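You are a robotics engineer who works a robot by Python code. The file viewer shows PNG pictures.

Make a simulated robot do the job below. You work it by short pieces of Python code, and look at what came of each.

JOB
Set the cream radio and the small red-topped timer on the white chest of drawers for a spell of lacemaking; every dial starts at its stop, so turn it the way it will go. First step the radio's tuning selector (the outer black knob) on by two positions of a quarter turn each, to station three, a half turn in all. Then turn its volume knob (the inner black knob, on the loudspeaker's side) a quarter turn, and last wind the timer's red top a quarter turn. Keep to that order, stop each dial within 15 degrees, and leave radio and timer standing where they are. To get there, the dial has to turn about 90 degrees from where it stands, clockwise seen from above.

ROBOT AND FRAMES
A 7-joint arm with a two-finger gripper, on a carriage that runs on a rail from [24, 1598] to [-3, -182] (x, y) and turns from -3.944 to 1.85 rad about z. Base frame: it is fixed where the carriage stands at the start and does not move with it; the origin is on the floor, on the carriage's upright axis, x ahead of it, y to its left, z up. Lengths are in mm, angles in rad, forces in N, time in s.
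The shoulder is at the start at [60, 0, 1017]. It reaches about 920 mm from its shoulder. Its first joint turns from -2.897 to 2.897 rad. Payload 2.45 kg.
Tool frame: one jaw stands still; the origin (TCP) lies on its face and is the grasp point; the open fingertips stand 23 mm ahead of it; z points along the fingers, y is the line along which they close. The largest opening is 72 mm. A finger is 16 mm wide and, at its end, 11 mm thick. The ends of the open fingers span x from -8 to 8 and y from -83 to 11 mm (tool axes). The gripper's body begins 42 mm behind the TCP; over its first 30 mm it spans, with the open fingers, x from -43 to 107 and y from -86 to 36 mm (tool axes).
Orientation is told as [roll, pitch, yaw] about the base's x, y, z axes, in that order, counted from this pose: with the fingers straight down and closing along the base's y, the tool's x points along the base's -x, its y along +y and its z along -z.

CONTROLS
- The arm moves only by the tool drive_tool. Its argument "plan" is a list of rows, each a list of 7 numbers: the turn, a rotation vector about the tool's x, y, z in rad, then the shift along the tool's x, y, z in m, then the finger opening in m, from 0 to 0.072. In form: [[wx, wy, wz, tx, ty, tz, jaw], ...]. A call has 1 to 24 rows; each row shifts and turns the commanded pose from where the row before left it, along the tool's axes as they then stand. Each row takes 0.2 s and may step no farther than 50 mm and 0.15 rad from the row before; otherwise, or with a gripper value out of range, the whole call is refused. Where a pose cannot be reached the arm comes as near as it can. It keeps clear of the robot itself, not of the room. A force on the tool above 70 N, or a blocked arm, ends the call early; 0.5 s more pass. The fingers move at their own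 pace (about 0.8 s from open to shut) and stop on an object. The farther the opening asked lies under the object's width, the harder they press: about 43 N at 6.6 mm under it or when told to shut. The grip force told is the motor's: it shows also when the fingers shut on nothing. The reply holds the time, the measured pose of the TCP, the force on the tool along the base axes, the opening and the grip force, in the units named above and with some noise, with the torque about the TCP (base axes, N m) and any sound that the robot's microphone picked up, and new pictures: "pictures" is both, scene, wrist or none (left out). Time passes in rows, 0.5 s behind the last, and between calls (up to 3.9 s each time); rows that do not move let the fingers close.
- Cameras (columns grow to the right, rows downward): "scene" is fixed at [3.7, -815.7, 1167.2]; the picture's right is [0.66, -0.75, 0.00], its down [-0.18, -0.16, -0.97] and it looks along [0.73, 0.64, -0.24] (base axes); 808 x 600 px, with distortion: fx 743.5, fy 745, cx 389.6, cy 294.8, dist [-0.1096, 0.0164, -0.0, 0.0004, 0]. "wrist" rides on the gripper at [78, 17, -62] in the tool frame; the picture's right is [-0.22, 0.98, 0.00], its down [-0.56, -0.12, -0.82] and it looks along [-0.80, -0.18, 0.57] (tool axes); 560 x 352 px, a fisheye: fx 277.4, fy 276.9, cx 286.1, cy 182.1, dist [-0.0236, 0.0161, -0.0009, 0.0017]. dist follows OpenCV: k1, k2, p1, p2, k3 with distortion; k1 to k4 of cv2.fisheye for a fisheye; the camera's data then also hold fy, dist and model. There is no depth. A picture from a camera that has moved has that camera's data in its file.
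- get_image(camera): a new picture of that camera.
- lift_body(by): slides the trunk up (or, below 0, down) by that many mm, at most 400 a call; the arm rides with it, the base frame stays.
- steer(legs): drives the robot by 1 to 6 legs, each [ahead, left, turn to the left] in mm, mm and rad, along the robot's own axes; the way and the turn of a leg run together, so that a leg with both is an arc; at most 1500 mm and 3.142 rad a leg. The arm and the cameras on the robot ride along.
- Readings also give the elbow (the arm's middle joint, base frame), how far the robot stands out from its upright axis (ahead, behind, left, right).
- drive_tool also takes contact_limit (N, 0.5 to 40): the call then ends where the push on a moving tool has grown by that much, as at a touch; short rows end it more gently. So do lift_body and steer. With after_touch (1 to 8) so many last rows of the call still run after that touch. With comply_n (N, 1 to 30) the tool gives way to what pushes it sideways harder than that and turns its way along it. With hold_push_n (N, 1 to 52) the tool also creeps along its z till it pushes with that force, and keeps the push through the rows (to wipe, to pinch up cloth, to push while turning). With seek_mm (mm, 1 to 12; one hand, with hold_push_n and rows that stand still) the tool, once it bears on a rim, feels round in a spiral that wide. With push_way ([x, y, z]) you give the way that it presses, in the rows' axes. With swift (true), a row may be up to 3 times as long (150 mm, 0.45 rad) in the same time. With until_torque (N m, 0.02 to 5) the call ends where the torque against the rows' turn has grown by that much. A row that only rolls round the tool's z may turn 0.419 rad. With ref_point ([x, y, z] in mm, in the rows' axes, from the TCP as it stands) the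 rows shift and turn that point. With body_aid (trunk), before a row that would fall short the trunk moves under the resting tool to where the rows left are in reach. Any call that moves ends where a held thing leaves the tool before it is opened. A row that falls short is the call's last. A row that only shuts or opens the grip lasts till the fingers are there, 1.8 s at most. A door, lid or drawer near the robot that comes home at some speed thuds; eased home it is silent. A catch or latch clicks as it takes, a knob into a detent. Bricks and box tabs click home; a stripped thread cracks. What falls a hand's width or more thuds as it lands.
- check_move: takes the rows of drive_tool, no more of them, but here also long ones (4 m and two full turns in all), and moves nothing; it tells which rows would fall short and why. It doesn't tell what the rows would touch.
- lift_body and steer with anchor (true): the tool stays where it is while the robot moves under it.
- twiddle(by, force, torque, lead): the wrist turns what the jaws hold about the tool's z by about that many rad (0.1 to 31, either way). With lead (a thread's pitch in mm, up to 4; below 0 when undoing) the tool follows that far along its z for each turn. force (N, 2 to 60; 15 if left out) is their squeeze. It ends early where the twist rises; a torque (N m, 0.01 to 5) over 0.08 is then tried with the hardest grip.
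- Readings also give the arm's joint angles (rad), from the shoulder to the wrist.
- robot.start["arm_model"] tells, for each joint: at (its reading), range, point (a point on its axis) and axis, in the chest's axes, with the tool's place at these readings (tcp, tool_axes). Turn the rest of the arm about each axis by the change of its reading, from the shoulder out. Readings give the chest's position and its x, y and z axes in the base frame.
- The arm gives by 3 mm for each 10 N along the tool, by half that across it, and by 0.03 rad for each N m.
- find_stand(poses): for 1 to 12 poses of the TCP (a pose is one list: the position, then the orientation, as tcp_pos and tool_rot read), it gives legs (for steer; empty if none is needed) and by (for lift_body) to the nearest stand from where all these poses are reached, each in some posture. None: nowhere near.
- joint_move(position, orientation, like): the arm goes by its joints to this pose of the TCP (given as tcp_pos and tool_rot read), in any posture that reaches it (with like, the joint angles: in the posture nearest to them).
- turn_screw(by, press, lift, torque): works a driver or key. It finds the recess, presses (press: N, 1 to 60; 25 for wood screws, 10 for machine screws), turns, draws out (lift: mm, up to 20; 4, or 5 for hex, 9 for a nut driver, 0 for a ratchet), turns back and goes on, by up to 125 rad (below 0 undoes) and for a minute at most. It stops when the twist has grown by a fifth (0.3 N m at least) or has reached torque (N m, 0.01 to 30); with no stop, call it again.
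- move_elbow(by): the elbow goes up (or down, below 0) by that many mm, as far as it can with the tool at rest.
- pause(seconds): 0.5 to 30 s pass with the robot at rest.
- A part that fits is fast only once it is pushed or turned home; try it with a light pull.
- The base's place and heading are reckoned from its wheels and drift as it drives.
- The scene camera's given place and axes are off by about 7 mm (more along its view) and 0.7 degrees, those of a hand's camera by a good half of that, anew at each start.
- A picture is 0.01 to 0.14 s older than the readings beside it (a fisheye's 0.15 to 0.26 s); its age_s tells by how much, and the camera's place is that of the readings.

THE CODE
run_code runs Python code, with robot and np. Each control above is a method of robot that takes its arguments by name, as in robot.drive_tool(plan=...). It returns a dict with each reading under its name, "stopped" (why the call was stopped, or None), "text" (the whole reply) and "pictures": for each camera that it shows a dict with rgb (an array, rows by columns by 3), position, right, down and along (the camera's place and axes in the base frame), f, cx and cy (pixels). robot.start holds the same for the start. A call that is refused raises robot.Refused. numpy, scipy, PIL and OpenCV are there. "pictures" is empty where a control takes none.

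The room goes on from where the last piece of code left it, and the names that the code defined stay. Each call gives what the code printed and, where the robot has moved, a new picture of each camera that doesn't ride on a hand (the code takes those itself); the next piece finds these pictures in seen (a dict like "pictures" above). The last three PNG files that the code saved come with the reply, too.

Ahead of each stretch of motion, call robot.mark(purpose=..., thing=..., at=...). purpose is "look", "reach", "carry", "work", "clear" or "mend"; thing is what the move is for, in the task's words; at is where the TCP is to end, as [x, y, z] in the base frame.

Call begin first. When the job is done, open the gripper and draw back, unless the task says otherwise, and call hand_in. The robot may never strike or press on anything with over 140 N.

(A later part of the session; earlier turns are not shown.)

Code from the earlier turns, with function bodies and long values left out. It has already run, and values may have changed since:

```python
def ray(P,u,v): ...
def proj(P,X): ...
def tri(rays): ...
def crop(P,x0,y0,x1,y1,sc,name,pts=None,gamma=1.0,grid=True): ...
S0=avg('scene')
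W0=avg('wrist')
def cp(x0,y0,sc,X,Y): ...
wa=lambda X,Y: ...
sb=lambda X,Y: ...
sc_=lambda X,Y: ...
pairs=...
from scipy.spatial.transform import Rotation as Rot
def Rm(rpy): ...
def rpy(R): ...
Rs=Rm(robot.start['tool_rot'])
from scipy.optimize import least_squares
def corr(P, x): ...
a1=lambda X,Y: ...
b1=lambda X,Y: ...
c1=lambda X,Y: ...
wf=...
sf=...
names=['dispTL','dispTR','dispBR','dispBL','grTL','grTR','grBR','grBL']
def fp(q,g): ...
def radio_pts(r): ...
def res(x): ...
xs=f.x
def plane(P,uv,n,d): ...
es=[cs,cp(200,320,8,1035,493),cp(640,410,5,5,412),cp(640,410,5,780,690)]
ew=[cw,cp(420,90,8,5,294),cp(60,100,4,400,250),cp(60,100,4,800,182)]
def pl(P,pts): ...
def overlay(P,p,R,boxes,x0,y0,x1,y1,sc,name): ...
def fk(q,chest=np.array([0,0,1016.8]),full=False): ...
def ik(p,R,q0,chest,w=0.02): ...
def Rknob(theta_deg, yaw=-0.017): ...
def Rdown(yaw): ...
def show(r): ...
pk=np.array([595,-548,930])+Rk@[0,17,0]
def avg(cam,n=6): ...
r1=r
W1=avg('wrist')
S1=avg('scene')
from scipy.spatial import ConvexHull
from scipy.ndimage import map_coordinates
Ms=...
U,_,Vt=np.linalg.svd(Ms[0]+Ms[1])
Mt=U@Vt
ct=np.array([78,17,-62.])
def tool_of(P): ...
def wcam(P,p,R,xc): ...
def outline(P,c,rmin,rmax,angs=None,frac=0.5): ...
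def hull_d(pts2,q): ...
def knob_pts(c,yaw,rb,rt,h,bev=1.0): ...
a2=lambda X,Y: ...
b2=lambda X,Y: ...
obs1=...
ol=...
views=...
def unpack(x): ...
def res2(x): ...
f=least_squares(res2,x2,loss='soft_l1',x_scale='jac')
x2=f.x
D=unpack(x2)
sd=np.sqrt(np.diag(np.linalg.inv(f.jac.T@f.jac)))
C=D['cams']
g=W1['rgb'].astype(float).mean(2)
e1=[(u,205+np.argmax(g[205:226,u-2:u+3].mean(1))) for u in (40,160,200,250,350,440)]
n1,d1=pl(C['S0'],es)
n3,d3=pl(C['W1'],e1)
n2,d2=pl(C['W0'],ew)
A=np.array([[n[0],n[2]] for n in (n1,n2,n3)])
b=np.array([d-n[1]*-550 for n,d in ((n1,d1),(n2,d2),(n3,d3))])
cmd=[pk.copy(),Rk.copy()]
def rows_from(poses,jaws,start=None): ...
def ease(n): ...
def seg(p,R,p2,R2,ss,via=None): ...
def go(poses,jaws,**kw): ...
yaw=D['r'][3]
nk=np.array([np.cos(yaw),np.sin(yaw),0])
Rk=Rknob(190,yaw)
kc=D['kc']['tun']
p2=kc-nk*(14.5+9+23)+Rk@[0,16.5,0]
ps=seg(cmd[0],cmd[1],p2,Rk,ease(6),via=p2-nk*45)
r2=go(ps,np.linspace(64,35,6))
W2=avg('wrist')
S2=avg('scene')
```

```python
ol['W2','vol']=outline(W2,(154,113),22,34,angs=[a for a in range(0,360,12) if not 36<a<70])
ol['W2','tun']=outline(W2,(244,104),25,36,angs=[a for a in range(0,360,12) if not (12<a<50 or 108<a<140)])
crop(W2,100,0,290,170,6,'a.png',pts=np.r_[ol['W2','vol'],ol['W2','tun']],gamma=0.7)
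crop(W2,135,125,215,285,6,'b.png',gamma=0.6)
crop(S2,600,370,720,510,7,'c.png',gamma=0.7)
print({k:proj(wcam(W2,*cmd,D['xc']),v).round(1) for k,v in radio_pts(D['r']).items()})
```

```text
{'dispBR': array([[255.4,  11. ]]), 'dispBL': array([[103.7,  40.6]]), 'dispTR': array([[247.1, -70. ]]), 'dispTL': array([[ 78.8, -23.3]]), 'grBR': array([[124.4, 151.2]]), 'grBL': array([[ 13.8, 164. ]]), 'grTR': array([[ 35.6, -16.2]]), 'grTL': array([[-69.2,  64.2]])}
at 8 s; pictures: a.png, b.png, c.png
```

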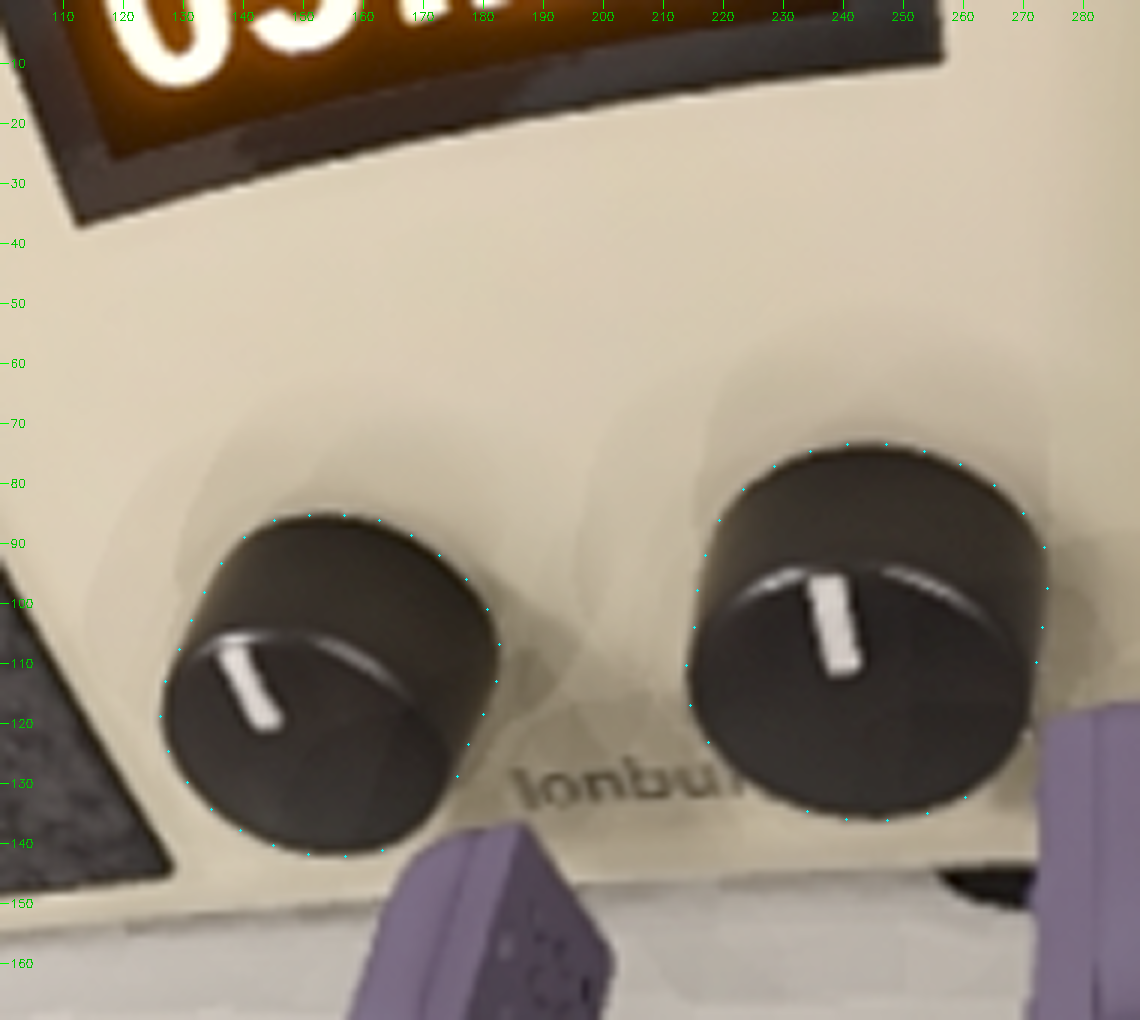

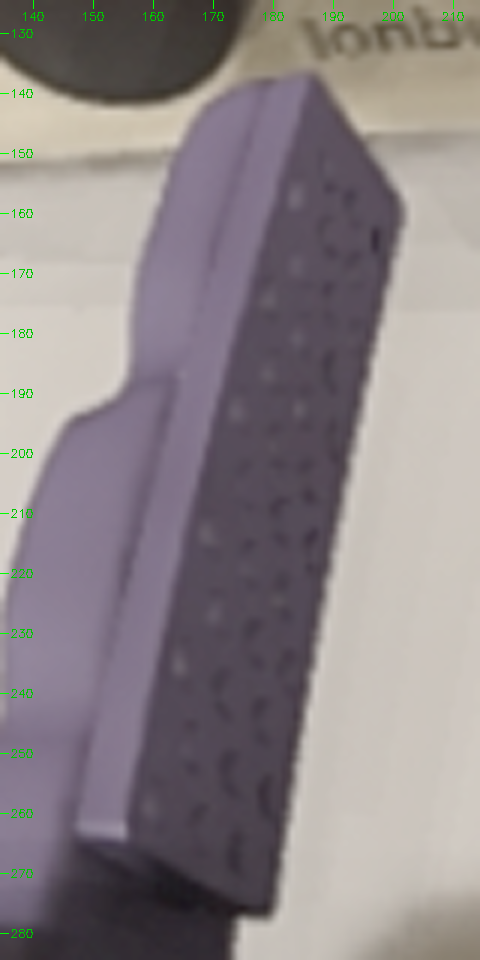

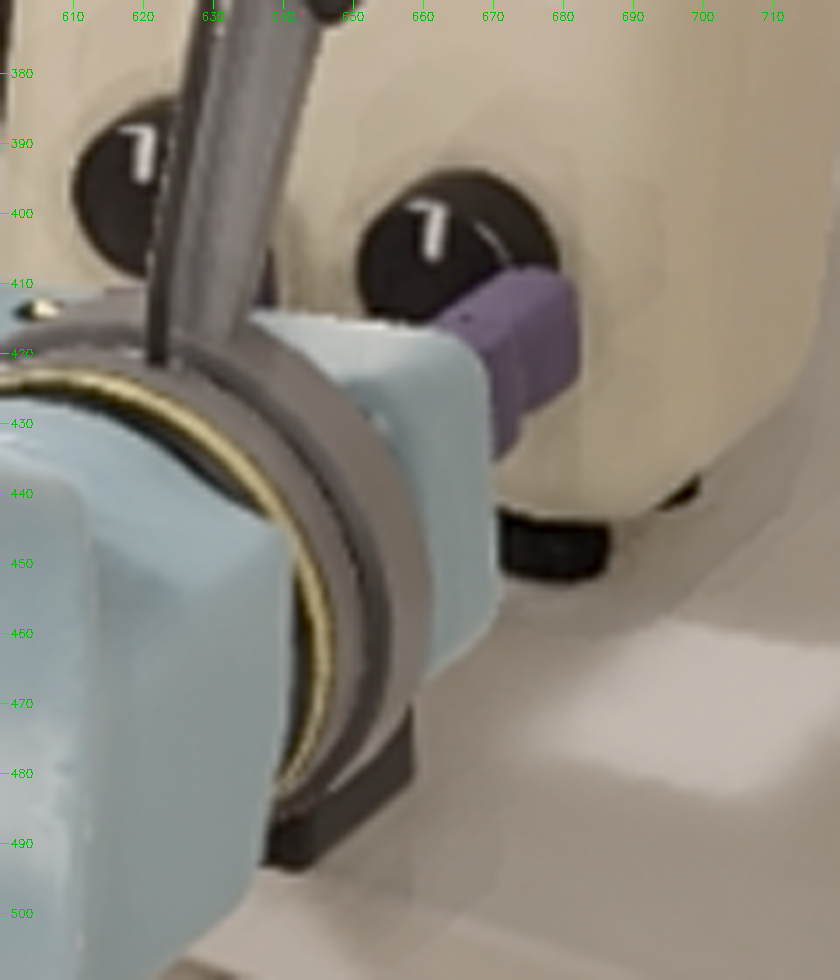

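```python
a3=lambda X,Y: cp(100,0,6,X,Y); b3=lambda X,Y: cp(135,125,6,X,Y)
views['W2']=dict(P=W2,p=(tool_of(W2)[0]+np.array(r2['tcp_pos'])+cmd[0]+fk(np.array(r2['joint angles']),np.array([-2.3,-150,1017]))[0])/4,R=tool_of(W2)[1],
   obs={'dispBR':a3(945,63),'dispBL':a3(77,229),'grBR':a3(176,876)})
print(tool_of(W2)[0],r2['tcp_pos'],cmd[0],fk(np.array(r2['joint angles']),np.array([-2.3,-150,1017]))[0])
wf2=[((1,-35.2,1),b3(313,70)),((-1,-35.2,1),b3(407,207)),((1,-35.2,0),b3(126,838)),((-1,-35.2,0),b3(273,917))]
NX=39
def unpack(x):
    d=dict(xs=x[:6],xc=x[6:12],g=x[12:15],r=x[15:26],k=x[26:33],odo=x[33:36],ex=x[36:NX]); cams={'S0':corr(S0,d['xs'])}; tools={}
    for i,(n,V) in enumerate(views.items()):
        e=x[NX+6*i:NX+6+6*i]; p=V['p']+e[:3]; R=Rot.from_rotvec(e[3:]).as_matrix()@V['R']
        if n!='W0':
            Ro=Rot.from_rotvec([0,0,d['odo'][2]]).as_matrix(); p=Ro@(p-[0,-150,0])+[0,-150,0]+np.r_[d['odo'][:2],0]; R=Ro@R
        tools[n]=(p,R); cams[n]=wcam(V['P'],p,R,d['xc'])
    r=d['r']; u=np.array([-np.sin(r[3]),np.cos(r[3]),0]); k=d['k']; n_=np.array([np.cos(r[3]),np.sin(r[3]),0])
    d['kc']={'tun':r[:3]+u*k[0]+[0,0,k[2]]+n_*k[6],'vol':r[:3]+u*k[1]+[0,0,k[2]]+n_*k[6]}
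    d['cams']=cams; d['tools']=tools; return d
def fp2(q,d):
    v=fp(q,d['g']); v[1]+= d['ex'][0] if q[1]==0 else -d['ex'][1]; return v
def res2(x):
    d=unpack(x); g=d['g']; r=d['r']; k=d['k']
    out=[x[:3]/np.array([4,4,7]),x[3:6]/0.008,x[6:9]/3.5,x[9:12]/0.005,[(g[0]-7.7)/0.5,(g[1]-23)/0.7,r[10]/0.5,(k[6]-1)/0.7,(k[3]-k[4])/0.7],d['odo']/[1,2,0.003],d['ex']/[0.6,1.5,1]]
    for i in range(len(views)): out.append(x[NX+6*i:NX+6+6*i]/[.7,.7,.7,.002,.002,.002])
    p,R=d['tools']['W0']
    for q,uv in wf+wf2: out.append((proj(d['cams']['W0'],p+R@fp2(q,d))[0]-uv)/0.8)
    for q,uv in sf: out.append((proj(d['cams']['S0'],p+R@fp2(q,d))[0]-uv)/0.7)
    rp=radio_pts(r)
    for kk in names: out.append((proj(d['cams']['S0'],rp[kk])[0]-pairs[kk][0])/0.4)
    for n,V in views.items():
        for kk,uv in V['obs'].items(): out.append((proj(d['cams'][n],rp[kk])[0]-uv)/0.5)
    for (n,kk),q in ol.items():
        out.append(hull_d(proj(d['cams'][n],knob_pts(d['kc'][kk],r[3],k[3],k[4],k[5])),q)/0.6)
    return np.concatenate(out)
x3=np.r_[x2[:36],0,0,0,x2[36:],np.zeros(6)]
def solve(x):
    f=least_squares(res2,x,x_scale='jac'); D=unpack(f.x)
    sd=np.sqrt(np.diag(np.linalg.inv(f.jac.T@f.jac)))
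    for k in ('xs','xc','g','r','k','odo','ex','kc'): print(k,D[k])
    print(f.x[NX:].reshape(-1,6).round(4)); print('sd',sd[:NX].round(3)); print('cost',f.cost); return f,D
f,D=solve(x3); x3=f.x; print(f.fun.round(1))
p,R=D['tools']['W2']; print('knob in tool',R.T@(D['kc']['tun']-p), R.T@(D['kc']['vol']-p))
```

```text
[ 685.54717582 -567.32667346  877.17225859] [686.0, -565.6, 877.1] [ 684.83039632 -566.23208315  877.52601877] [ 685.16515008 -565.79581365  877.2879386 ]
xs [ -2.18808338  -1.0053991  -10.58554546   0.00064653  -0.01130025  -0.01196774]
xc [ 3.06228293 -3.76434814  5.97452931  0.00349254  0.00577579 -0.00160039]
g [  7.55416757  22.52340528 -32.07641428]
r [ 734.7080266  -563.44611302  918.19931902   -0.01597396   66.63309702   31.52379974   90.15879996  221.92963497  -70.95100518   37.83199375   -0.11806942]
k [ 10.1937695   57.61158769 -44.43998224  13.94012819  13.08250649  14.71662425   0.46035563]
odo [ 0.28801736 -1.03155804 -0.00159141]
ex [ 0.32843127  1.59907416 -0.        ]
kc {'tun': array([ 735.33115147, -553.26099745,  873.75933678]), 'vol': array([ 736.08856973, -505.84922888,  873.75933678])}
[[-0.0251  0.1392  0.3589 -0.     -0.0006  0.0001]
 [ 2.0332  0.1006 -0.3617 -0.0005 -0.0008 -0.0013]
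 [-1.8919 -0.2267 -0.0522  0.0003 -0.0001  0.0009]]
sd [2.095 1.762 2.598 0.002 0.003 0.002 0.568 0.623 0.756 0.002 0.002 0.002 0.139 0.586 0.683 1.575 1.343 0.744 0.004 0.374 0.275 0.466 0.943 0.482 0.358 0.418
 0.194 0.331 0.329 0.103 0.119 0.232 0.505 0.938 1.612 0.002 0.525 0.587 1.   ]
cost 33.9412250964851
[-0.5 -0.3 -1.5  0.1 -1.4 -1.5  0.9 -1.1  1.7  0.7  1.2 -0.3 -0.3 -0.7 -0.2 -0.8  1.2  0.3 -0.5 -0.5  0.5  1.1 -0.  -0.   0.2  0.5 -0.  -0.3  0.   2.9  0.1
 -0.5 -0.2 -0.4 -0.7 -2.7 -0.3 -0.1  0.1 -0.   0.5  0.   0.1 -0.1 -0.2  0.9 -0.6 -0.2  0.4 -0.3 -0.4 -0.2 -0.1  0.3 -0.1 -0.3 -0.4 -0.2 -0.1  0.2  1.  -0.1
 -0.4  0.   0.3  0.2 -0.1 -0.7  0.5  0.4 -0.5  0.2  0.3 -0.3 -0.1 -0.4 -0.3  0.3 -0.   0.4  0.7  0.2 -0.2 -0.3  0.1 -0.6 -0.6 -0.3  0.3 -0.4  0.5 -0.4  0.6
 -0.4 -0.3  0.8 -0.6  0.2 -0.1  0.1  0.4  0.2  0.   0.2 -0.2  0.9  0.2 -0.2  0.4  0.   0.7  0.3  0.1  0.1  0.3  1.4 -0.7 -0.2  0.   0.6  0.3  0.1 -0.2 -1.1
 -0.5 -0.3  0.  -0.2 -0.5  0.3 -0.2 -0.2  1.2  0.1 -0.5 -0.5 -0.3 -0.  -0.2 -0.1 -0.2 -0.1  0.1 -0.4 -0.2 -0.   0.3 -0.1 -0.1 -0.2 -0.1  0.1  0.  -0.3 -0.1
 -0.2 -0.2 -0.3 -0.   0.1 -0.3 -0.2 -0.7  0.6 -0.1 -0.2  0.1  0.  -0.3  0.   0.1 -0.  -0.4 -0.1  0.   0.2  0.3  0.3  0.1 -0.  -0.1 -0.  -0.3 -0.3 -0.2 -0.3
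  0.  -0.2  0.  -0.2 -0.2 -0.4 -0.1 -0.   0.3  0.6  0.4  0.3  0.1  0.1 -0.4 -0.   0.3  0.1  0.5 -0.2 -0.2 -0.2 -0.2 -0.2  0.1  0.1 -0.3 -0.2 -0.1 -0.1 -0.
 -0.2  0.1  0.6  0.4  0.1  0.1  0.1  0.1  0.2 -0.1 -0.3  0.1 -0.2 -0.5 -0.6 -0.5 -0.3 -0.2 -0.5 -0.4 -0.2 -0.3 -0.   0.1 -0.1  0.2  0.   0.2  0.3 -0.  -0.2
  0.1 -0.2  0.9 -0.1 -0.  -0.1 -0.1 -0.1 -0.  -0.1 -0.3 -0.5 -0.2  0.2  0.5  0.5 -0.   0.1  0.1 -0.3 -0.3  0.4  0.1 -0.3 -0.1  0.3  0.5 -0.6 -0.8  0.   0.3
  0.4  0.3  0.3 -0.5 -0.2  0.2 -0.   1.   0.7  0.1  0.1  0.1  0.2  0.2  0.1  0.   0.   0.2  0.2  0.8 -0.5]
knob in tool [ -0.81634494 -16.5982527   51.93067032] [  7.3470556  -63.30805764  51.88071344]
at 8 s; pictures: none, as the robot has not moved
```

```python
w=robot.get_image(camera='wrist'); print(w['text'], w['taken']); print({k:v for k,v in w['pictures']['wrist'].items() if k!='rgb'})
W2b=avg('wrist')
print(np.abs(W2b['rgb'].astype(int)-W2['rgb']).mean())
o=outline(W2b,(244,104),25,36,angs=[a for a in range(0,360,12) if not (12<a<50 or 108<a<140)]); print((o-ol['W2','tun']).mean(0))
crop(W2b,100,0,290,170,6,'a.png',pts=np.r_[ol['W2','vol'],ol['W2','tun']],gamma=0.7)
```

```text
taken 
{'position': array([ 623.2, -569.6,  956.7]), 'right': array([-0.0182, -0.9988, -0.0465]), 'down': array([-0.817 ,  0.0416, -0.5752]), 'along': array([ 0.5764,  0.0275, -0.8167]), 'f': 277.4, 'cx': 286.1, 'cy': 182.1, 'fy': 276.9, 'dist': array([-0.0236,  0.0161, -0.0009,  0.0017]), 'model': 'fisheye', 'age_s': 0.24}
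6.984283685064935
[ 0.00226088 -0.00447846]
at 8 s; pictures: a.png
```

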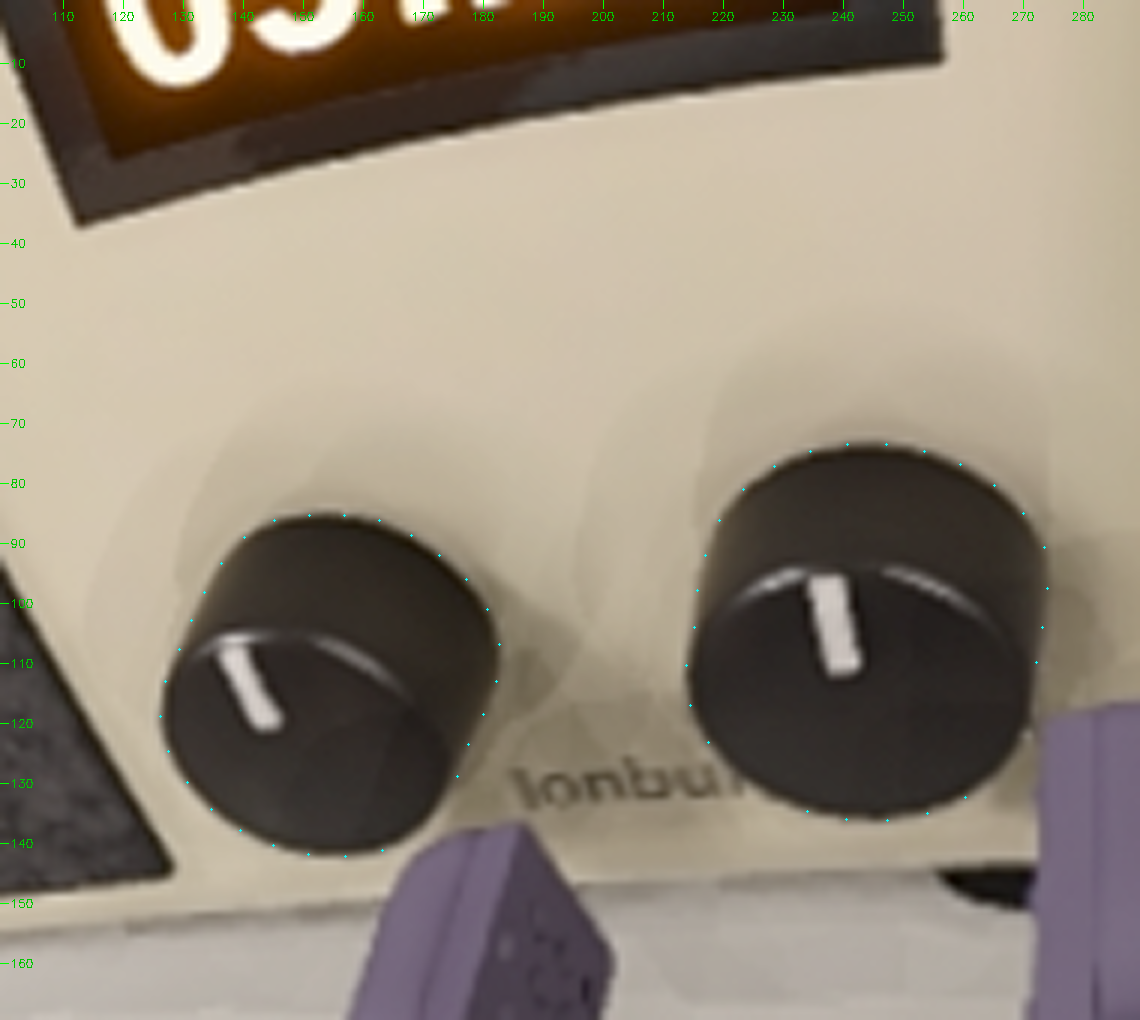

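```python
PRI=dict(s=np.array([4,4,7.]),c=3.5,v=0.7,odo=np.array([1,2,0.003]),useW0=1)
def res2(x):
    d=unpack(x); g=d['g']; r=d['r']; k=d['k']
    out=[x[:3]/PRI['s'],x[3:6]/0.008,x[6:9]/PRI['c'],x[9:12]/0.005,[(g[0]-7.7)/0.5,(g[1]-23)/0.7,r[10]/0.5,(k[6]-1)/0.7,(k[3]-k[4])/0.7],d['odo']/PRI['odo'],d['ex']/[0.6,1.5,1]]
    for i in range(len(views)): out.append(x[NX+6*i:NX+6+6*i]/np.r_[[PRI['v']]*3,.002,.002,.002])
    p,R=d['tools']['W0']
    for q,uv in wf+wf2: out.append((proj(d['cams']['W0'],p+R@fp2(q,d))[0]-uv)/0.8)
    for q,uv in sf: out.append((proj(d['cams']['S0'],p+R@fp2(q,d))[0]-uv)/0.7)
    rp=radio_pts(r)
    for kk in names: out.append((proj(d['cams']['S0'],rp[kk])[0]-pairs[kk][0])/0.4)
    for n,V in views.items():
        for kk,uv in V['obs'].items(): out.append((proj(d['cams'][n],rp[kk])[0]-uv)/0.5)
    for (n,kk),q in ol.items():
        out.append(hull_d(proj(d['cams'][n],knob_pts(d['kc'][kk],r[3],k[3],k[4],k[5])),q)/0.6)
    return np.concatenate(out)
PRI.update(s=np.array([6,6,20.]),v=0.4,odo=np.array([4,4,0.01]))
f,Db=solve(x3); p,R=Db['tools']['W2']; print('knob in tool',R.T@(Db['kc']['tun']-p), R.T@(Db['kc']['vol']-p)); print(f.fun[:76].round(1))
# where do the fingers of the scene pictures fall?
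for nm,SS,fn in(('W1',S1,'a.png'),('W2',S2,'b.png')):
    p,R=Db['tools'][nm]; Q=dict(Db['cams']['S0']); Q['rgb']=SS['rgb']
    overlay(Q,p,R,[(-7.6,7.6,0,11,0,22.6)],620,360,700,440,10,fn)
```

```text
xs [ -2.67062949  -0.15054623 -17.77250462   0.00219516  -0.00856399  -0.01277627]
xc [ 2.92377423 -3.16012292  5.18164521  0.00267149  0.00561006 -0.0017221 ]
g [  7.58060507  21.89206001 -33.02916012]
r [ 739.28417558 -566.5537871   917.58840005   -0.01800596   67.48213028   31.93001776   91.26577643  224.59859808  -71.78030995   38.3329748    -0.19413507]
k [ 10.30394512  58.32185293 -45.00216143  14.1127037   13.26804803  14.88682813   0.46032674]
odo [ 5.20356629 -1.99412682 -0.00505584]
ex [ 0.19561557  1.99570882 -0.        ]
kc {'tun': array([ 739.92995012, -556.25980046,  872.58623862]), 'vol': array([ 740.79451209, -508.2496765 ,  872.58623862])}
[[-0.0391  0.0155  0.3406 -0.0003 -0.0019 -0.0002]
 [ 1.1868  0.1405  0.0718 -0.0008 -0.0022 -0.0016]
 [-1.1346 -0.1602 -0.4148 -0.0001  0.0004  0.0016]]
sd [2.378 1.783 2.982 0.002 0.004 0.002 0.58  0.64  0.818 0.002 0.002 0.002 0.14  0.609 0.739 2.224 1.556 0.655 0.005 0.407 0.279 0.522 1.116 0.537 0.361 0.42
 0.198 0.365 0.358 0.112 0.124 0.239 0.511 2.292 2.801 0.004 0.542 0.622 1.   ]
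cost 40.82958851689324
knob in tool [ -1.51413282 -17.14641476  52.25462357] [  6.76982491 -64.44427581  52.16599657]
[-0.4 -0.  -0.9  0.3 -1.1 -1.6  0.8 -0.9  1.5  0.5  1.1 -0.3 -0.2 -1.6 -0.4 -0.8  1.2  1.3 -0.5 -0.5  0.3  1.3 -0.  -0.1  0.   0.9 -0.2 -0.9 -0.1  3.   0.4
  0.2 -0.4 -1.1 -0.8 -2.8 -0.4 -1.  -0.   0.2  0.8  0.2 -0.1  0.  -0.5  1.  -0.5 -0.   0.5 -0.2 -0.6 -0.   0.   0.2 -0.3 -0.4 -0.7 -0.4  0.  -0.1  1.   0.1
 -0.6  0.1  0.2  0.3  0.2 -0.4  0.8  0.1 -0.9  0.   0.6 -0.2 -0.3 -0.2]
at 8 s; pictures: a.png, b.png
```

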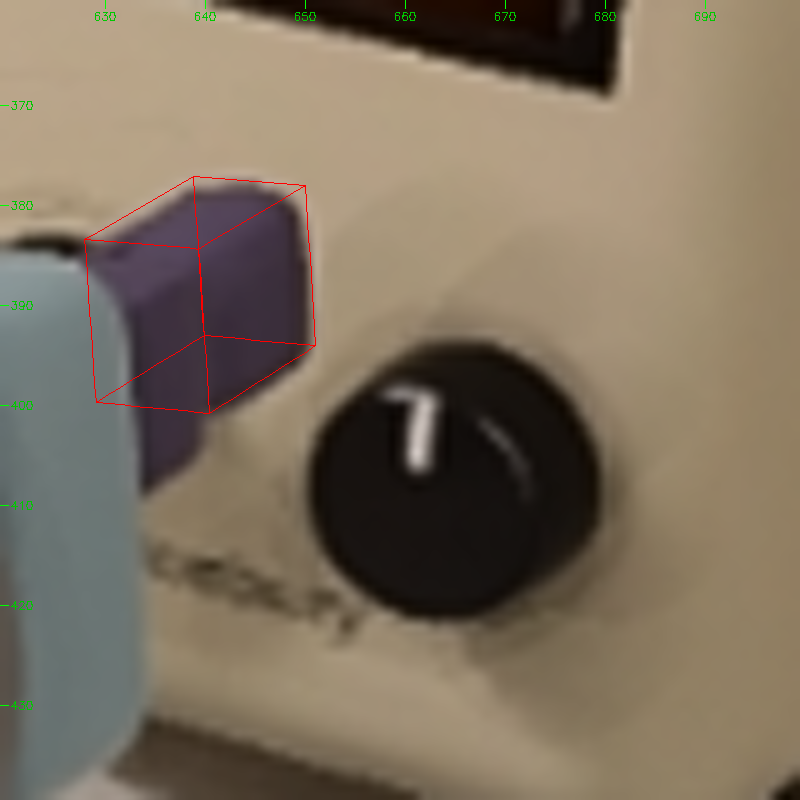

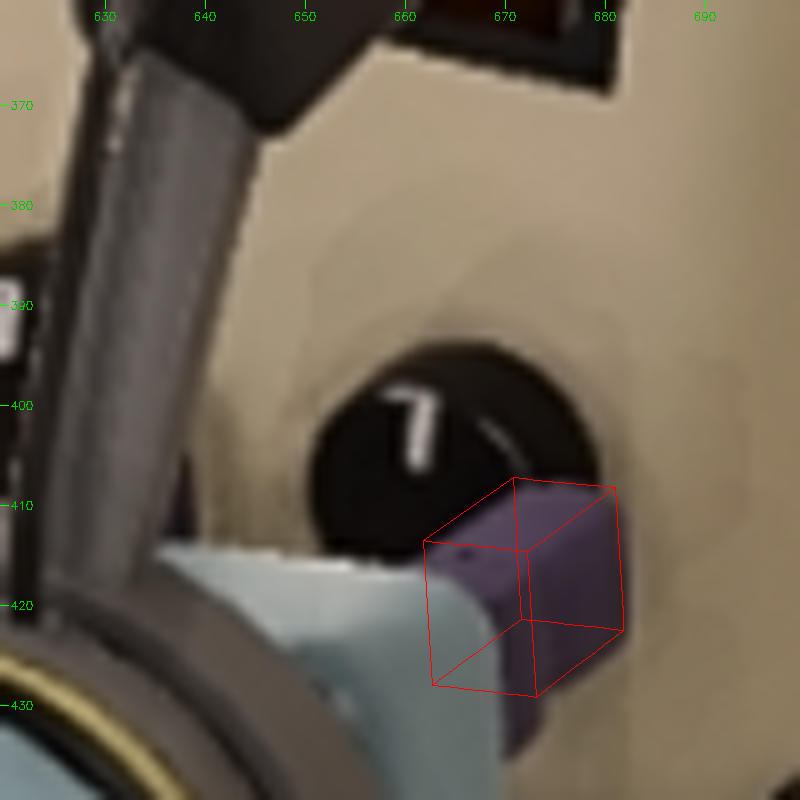

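```python
r2b=robot.pause(seconds=0.5); show(r2b)
W2b=avg('wrist'); print(tool_of(W2b)[0])
o=outline(W2b,(244,104),25,36,angs=[a for a in range(0,360,12) if not (12<a<50 or 108<a<140)]); print((o-ol['W2','tun']).mean(0))
crop(W2b,100,0,290,170,6,'a.png',pts=np.r_[ol['W2','vol'],ol['W2','tun']],gamma=0.7)
crop(W2b,135,125,215,285,6,'b.png',gamma=0.6)
```

```text
{'stopped': None, 'tcp_pos': [685.5, -565.6, 877.5], 'tool_rot': [1.584, 1.397, -1.576], 'force': [-0.3, 0.7, -0.5], 'torque': [-0.01, -0.02, -0.01], 'width': 35.4, 'grip_force': 0.0, 'joint angles': [0.836, 1.22, 0.159, 1.333, 1.897, 1.25, -0.173]}
   clock: 8.2
   mean force: [-0.14, -0.39, 0.39]
   robot x, y, heading: [-0.6, -152.9, 0.003]
   chest position: [-2.7, -150.5, 1017.3]
[ 685.05618944 -567.44149466  877.47890348]
Traceback (most recent call last):
  File "code19", line 4, in <module>
    o=outline(W2b,(244,104),25,36,angs=[a for a in range(0,360,12) if not (12<a<50 or 108<a<140)]); print((o-ol['W2','tun']).mean(0))
  File "code13", line 21, in outline
    idx=np.where(d>0.6*d.max())[0]; j=idx[-1];
                                      ~~~^^^^
IndexError: index -1 is out of bounds for axis 0 with size 0
at 8 s; pictures: scene
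```

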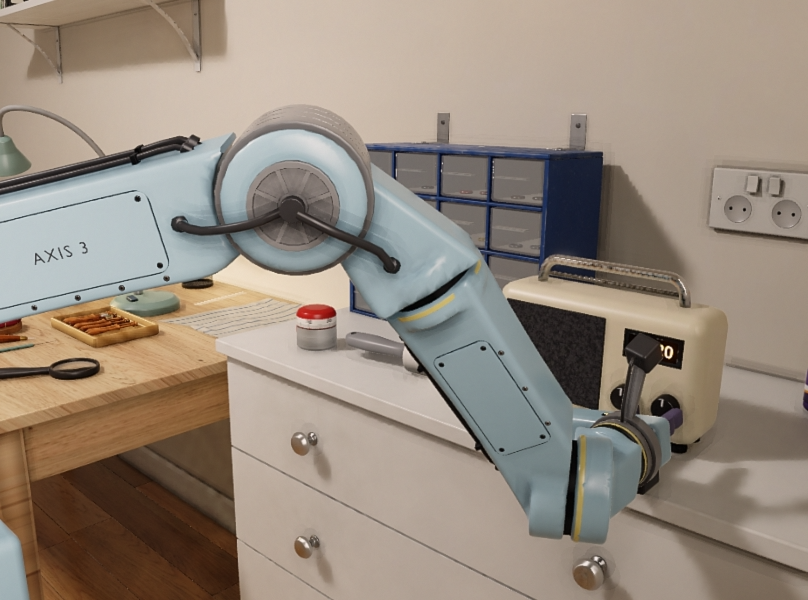

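```python
crop(W2b,100,0,290,170,6,'a.png',pts=np.r_[ol['W2','vol'],ol['W2','tun']],gamma=0.7)
crop(W2b,135,125,215,285,6,'b.png',gamma=0.6)
```

```text
at 8 s; pictures: a.png, b.png
```

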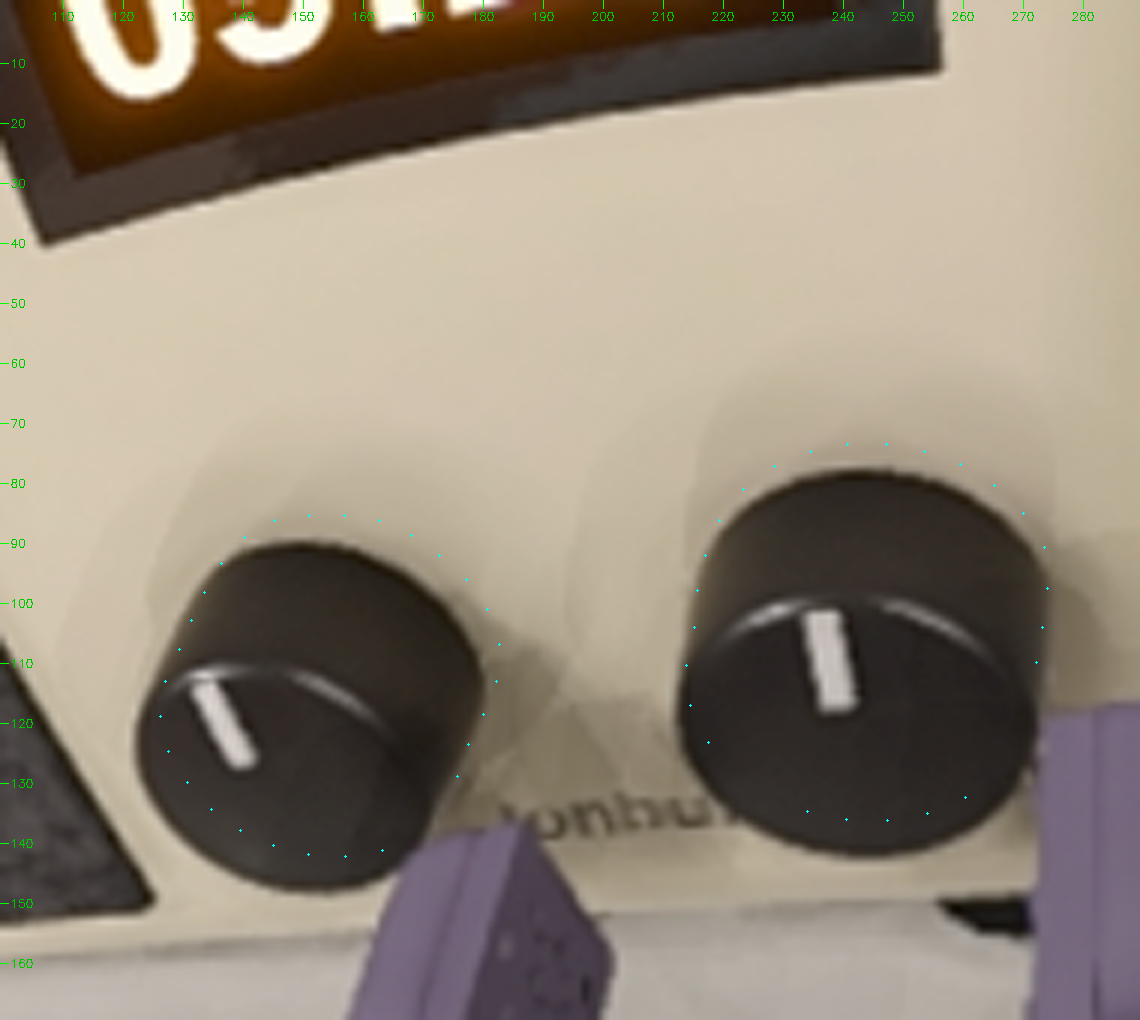

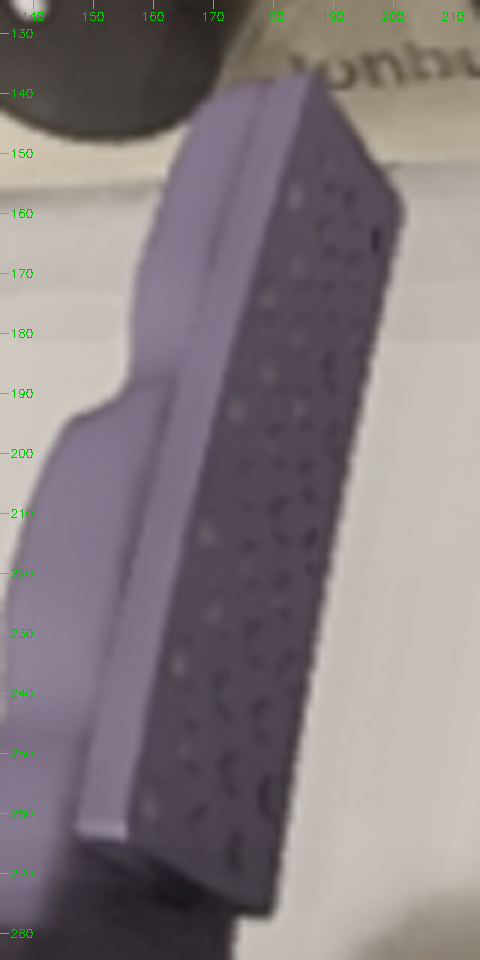

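```python
ol['W2','vol']=outline(W2b,(151,119),23,35,angs=[a for a in range(0,360,12) if not 24<a<76])
ol['W2','tun']=outline(W2b,(243,110),26,37,angs=[a for a in range(0,360,12) if not (5<a<40 or 108<a<140)])
views['W2']=dict(P=W2b,p=(tool_of(W2b)[0]+np.array(r2b['tcp_pos'])+cmd[0]+fk(np.array(r2b['joint angles']),np.array([-2.3,-150,1017]))[0])/4,R=tool_of(W2b)[1],
   obs={'dispBR':a3(943,72),'dispBL':a3(43,247),'grBR':a3(157,910)})
PRI.update(s=np.array([4,4,8.]),v=0.6,odo=np.array([1.5,2,0.003]))
f,D=solve(x3); x3=f.x; p,R=D['tools']['W2']; print('knob in tool',R.T@(D['kc']['tun']-p), R.T@(D['kc']['vol']-p)); print(np.abs(f.fun).max(),f.fun[:76].round(1))
print('radio normal in tool',R.T@np.array([np.cos(D['r'][3]),np.sin(D['r'][3]),0]))
C=D['cams']
e1=[(40,213),(160,219),(200,219.7),(250,219.3),(350,216.3),(440,211.7)]
n1,d1=pl(C['S0'],es); n3,d3=pl(C['W1'],e1); n2,d2=pl(C['W0'],ew)
A=np.array([[n[0],n[2]] for n in (n1,n2,n3)]); b=np.array([d-n[1]*-550 for n,d in ((n1,d1),(n2,d2),(n3,d3))]); print('edge',np.linalg.lstsq(A,b,rcond=None)[0])
```

```text
xs [-1.76636987 -1.34990602 -5.24332496  0.00005506 -0.0128112  -0.01227762]
xc [ 2.98054139 -3.95363268  6.60020534  0.00382728  0.00482047 -0.00186832]
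g [  7.52769486  22.6509347  -31.65090034]
r [ 730.56512745 -561.95560891  919.51091804   -0.01329467   65.81104227   31.07391231   89.14073275  219.36382653  -70.23972632   37.31099894   -0.0364258 ]
k [ 10.07006305  56.87368179 -43.90981776  13.79909101  13.0339048   14.3967076    0.36000059]
odo [ 0.06353523 -0.1760877  -0.00079213]
ex [0.18005636 1.54078018 0.        ]
kc {'tun': array([ 731.05897045, -551.89122173,  875.60110028]), 'vol': array([ 731.68119085, -505.09173916,  875.60110028])}
[[ 0.0322  0.0002  0.0597 -0.0003 -0.0001 -0.0004]
 [ 0.0174 -0.1455 -0.0707 -0.0007 -0.0003  0.0001]
 [-0.0072  0.1297 -0.0255  0.0003 -0.0004 -0.0005]]
sd [2.069 1.72  2.575 0.002 0.003 0.002 0.566 0.62  0.761 0.002 0.002 0.002 0.138 0.584 0.687 1.705 1.324 0.698 0.004 0.372 0.27  0.465 0.952 0.484 0.351 0.413
 0.189 0.33  0.327 0.103 0.12  0.227 0.492 1.298 1.603 0.002 0.523 0.586 1.   ]
cost 37.07902362231456
knob in tool [  0.8039321  -15.84227177  45.94702454] [  8.85719913 -61.9472901   45.7214088 ]
4.987862630762692 [-0.4 -0.3 -0.7  0.  -1.6 -1.5  0.9 -1.1  1.9  0.8  1.  -0.4 -0.3 -0.5 -0.1 -0.9  1.1  0.  -0.1 -0.3  0.3  1.   0.   0.1  0.   0.1 -0.1 -0.  -0.2  0.  -0.2
 -0.1 -0.3 -0.2  0.1 -0.   0.2 -0.   0.1 -0.2 -0.3 -0.1  0.3 -0.2 -0.1  0.7 -0.7 -0.3  0.3 -0.2 -0.3 -0.3 -0.2  0.5 -0.  -0.1 -0.3 -0.1 -0.2  0.3  1.  -0.3
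 -0.3 -0.   0.4  0.1 -0.4 -0.9  0.3  0.6 -0.2  0.4  0.2 -0.1  0.1 -0.4]
radio normal in tool [-0.00339776 -0.00548691  0.99997917]
edge [639.76973551 817.65575579]
at 8 s; pictures: none, as the robot has not moved
```

```python
p,R=D['tools']['W2']; kt=R.T@(D['kc']['tun']-p); kv=R.T@(D['kc']['vol']-p)
KT=cmd[0]+cmd[1]@kt; KV=cmd[0]+cmd[1]@kv; Rk=cmd[1].copy(); nk=Rk[:,2].copy(); print(KT,KV)
RG=12.7
pg=KT+Rk@[0,RG,-25.7]
robot.mark(purpose='reach',thing="radio's tuning selector",at=[float(v) for v in pg])
ps=[(KT+Rk@[0.3,15.8,-39],Rk),(KT+Rk@[0,15.6,-31],Rk),(KT+Rk@[0,14.8,-26.5],Rk),(KT+Rk@[0,13.6,-25.7],Rk),(KT+Rk@[0,13.1,-25.7],Rk),(pg,Rk),(pg,Rk),(pg,Rk)]
r3=go(ps,[35,35,35,29,23.2,23.2,23.2,23.2])
W3=avg('wrist'); crop(W3,100,0,380,260,4,'a.png',gamma=0.7)
```

```text
[ 731.04077343 -551.2816557   875.56675571] [ 731.61832784 -504.4816609   875.4916231 ]
{'stopped': None, 'tcp_pos': [705.7, -565.8, 878.0], 'tool_rot': [1.587, 1.398, -1.572], 'force': [0.6, -3.9, -0.3], 'torque': [0.04, 0.04, 0.04], 'width': 26.9, 'grip_force': 20.8, 'joint angles': [0.808, 1.243, 0.159, 1.262, 1.918, 1.201, -0.131]}
   clock: 10.3
   mean force: [0.35, -3.03, -0.3]
   joints allow a turn about the tool's z of: [3.142, -3.665]
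   robot x, y, heading: [-0.6, -152.9, 0.003]
   chest position: [-2.7, -150.7, 1017.3]
cmd [ 705.1 -563.3  877.8] rot err [-0.     0.003  0.002]
at 10 s; pictures: scene, a.png
```

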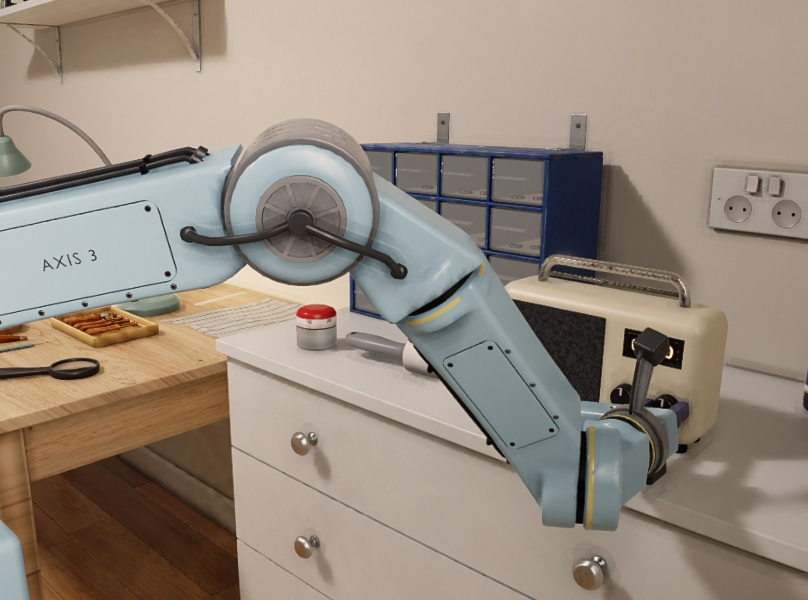

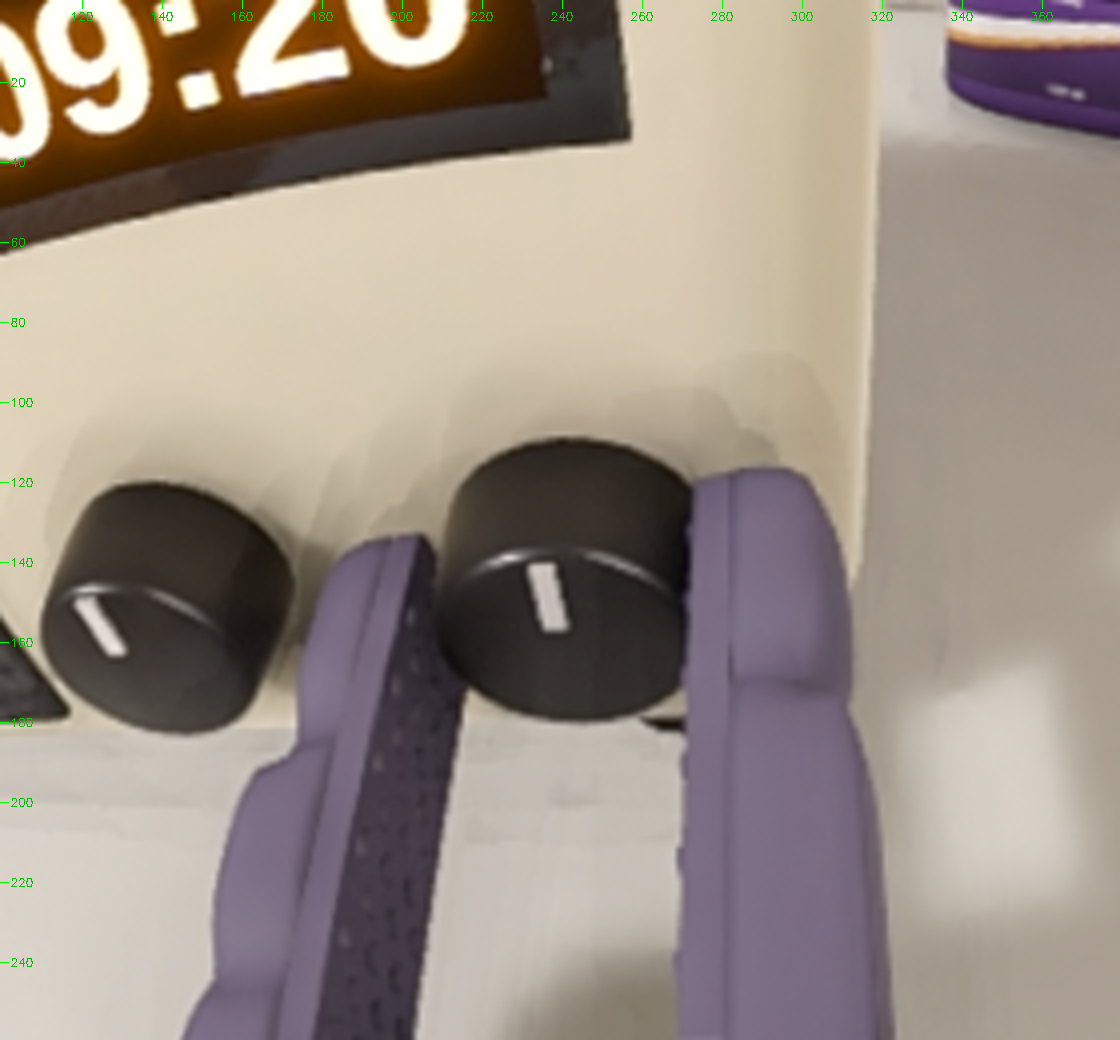

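```python
RG=13.4
def kpose(K,ang,ry=RG,dz=-25.7):
    R=Rk@Rot.from_rotvec([0,0,ang]).as_matrix(); return (K+R@[0,ry,dz],R)
robot.mark(purpose='work',thing="radio's tuning selector",at=[float(v) for v in kpose(KT,np.pi/2)[0]])
r=go([kpose(KT,a) for a in (0.03,0.08,0.14,0.2)],[23.2]*4,until_torque=0.2)
W4=avg('wrist',3); crop(W4,100,0,380,260,4,'a.png',gamma=0.7)
```

```text
{'stopped': None, 'tcp_pos': [704.8, -564.8, 874.7], 'tool_rot': [-1.539, 1.548, 1.585], 'force': [-0.1, -1.0, 1.4], 'torque': [0.0, -0.01, 0.0], 'width': 26.9, 'grip_force': 20.0, 'joint angles': [0.822, 1.251, 0.187, 1.257, 1.909, 1.182, 0.059]}
   clock: 11.4
   joints allow a turn about the tool's z of: [2.967, -3.84]
   robot x, y, heading: [-0.6, -152.8, 0.003]
   chest position: [-2.8, -150.4, 1017.3]
cmd [ 705.1 -564.2  875.2] rot err [-0.    -0.001 -0.003]
at 11 s; pictures: scene, a.png
```

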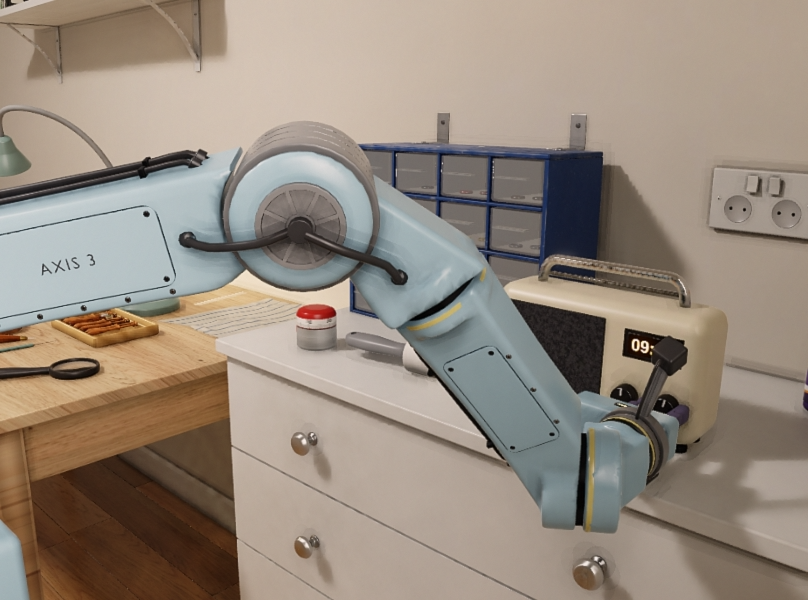

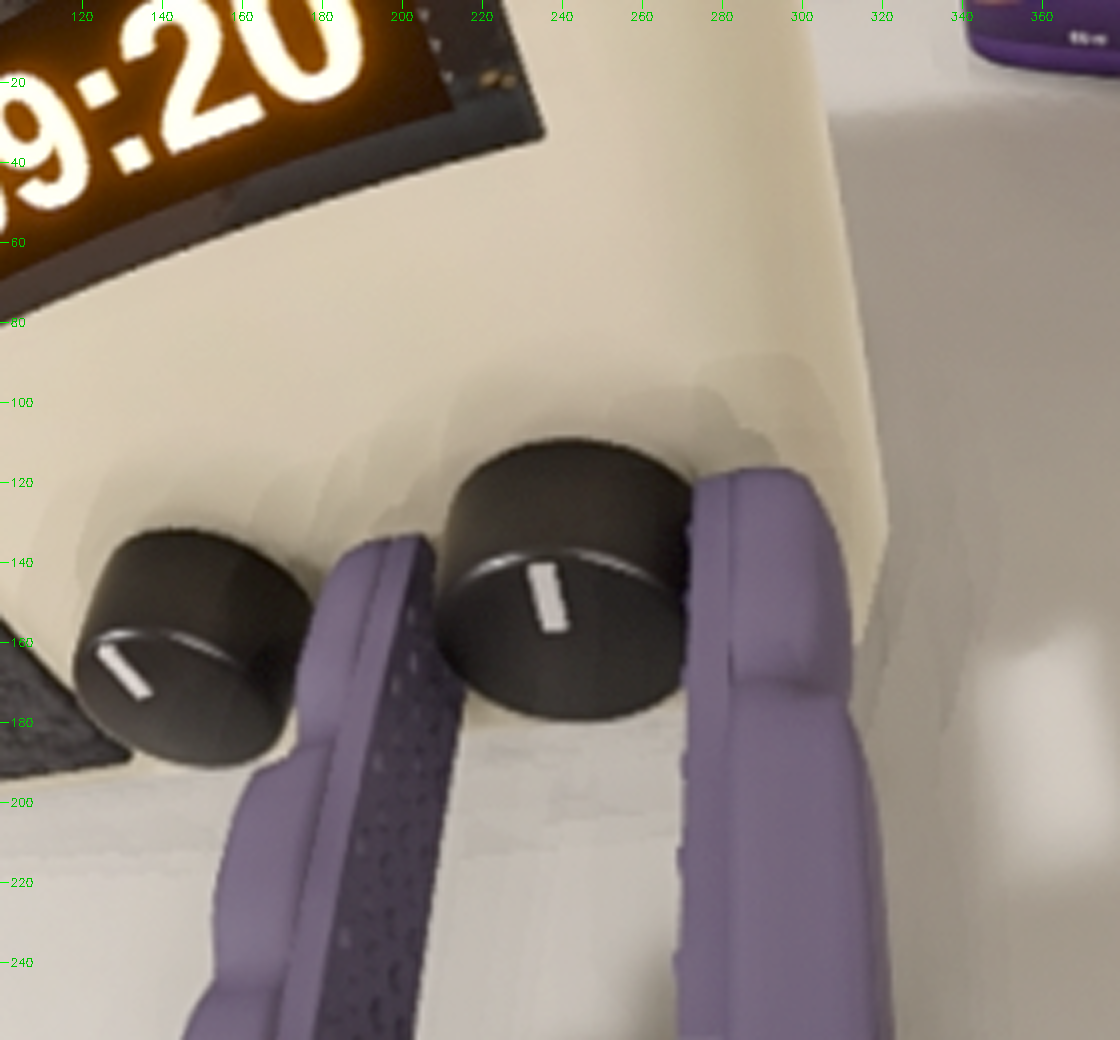

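```python
angs=list(0.2+np.cumsum([0.09,0.13,0.14,0.14,0.14,0.14,0.14,0.14,0.14,0.11]))+[np.pi/2]
print(np.round(angs,2))
r=go([kpose(KT,a) for a in angs],[23.2]*len(angs),until_torque=0.3)
W4=avg('wrist',3); crop(W4,0,0,560,352,2,'a.png',gamma=0.7)
```

```text
[0.29 0.42 0.56 0.7  0.84 0.98 1.12 1.26 1.4  1.51 1.57]
{'stopped': None, 'tcp_pos': [705.6, -553.2, 861.8], 'tool_rot': [-1.571, 0.176, 1.553], 'force': [-1.0, 1.1, 2.4], 'torque': [0.0, 0.08, 0.05], 'width': 26.9, 'grip_force': 20.7, 'joint angles': [0.915, 1.293, 0.382, 1.278, 1.873, 1.077, 1.337]}
   clock: 13.9
   joints allow a turn about the tool's z of: [1.745, -5.236]
   robot x, y, heading: [-0.6, -152.8, 0.003]
   chest position: [-2.9, -150.3, 1017.3]
   heard: click
cmd [ 705.3 -553.2  862.4] rot err [ 0.     0.001 -0.001]
at 14 s; pictures: scene, a.png
```

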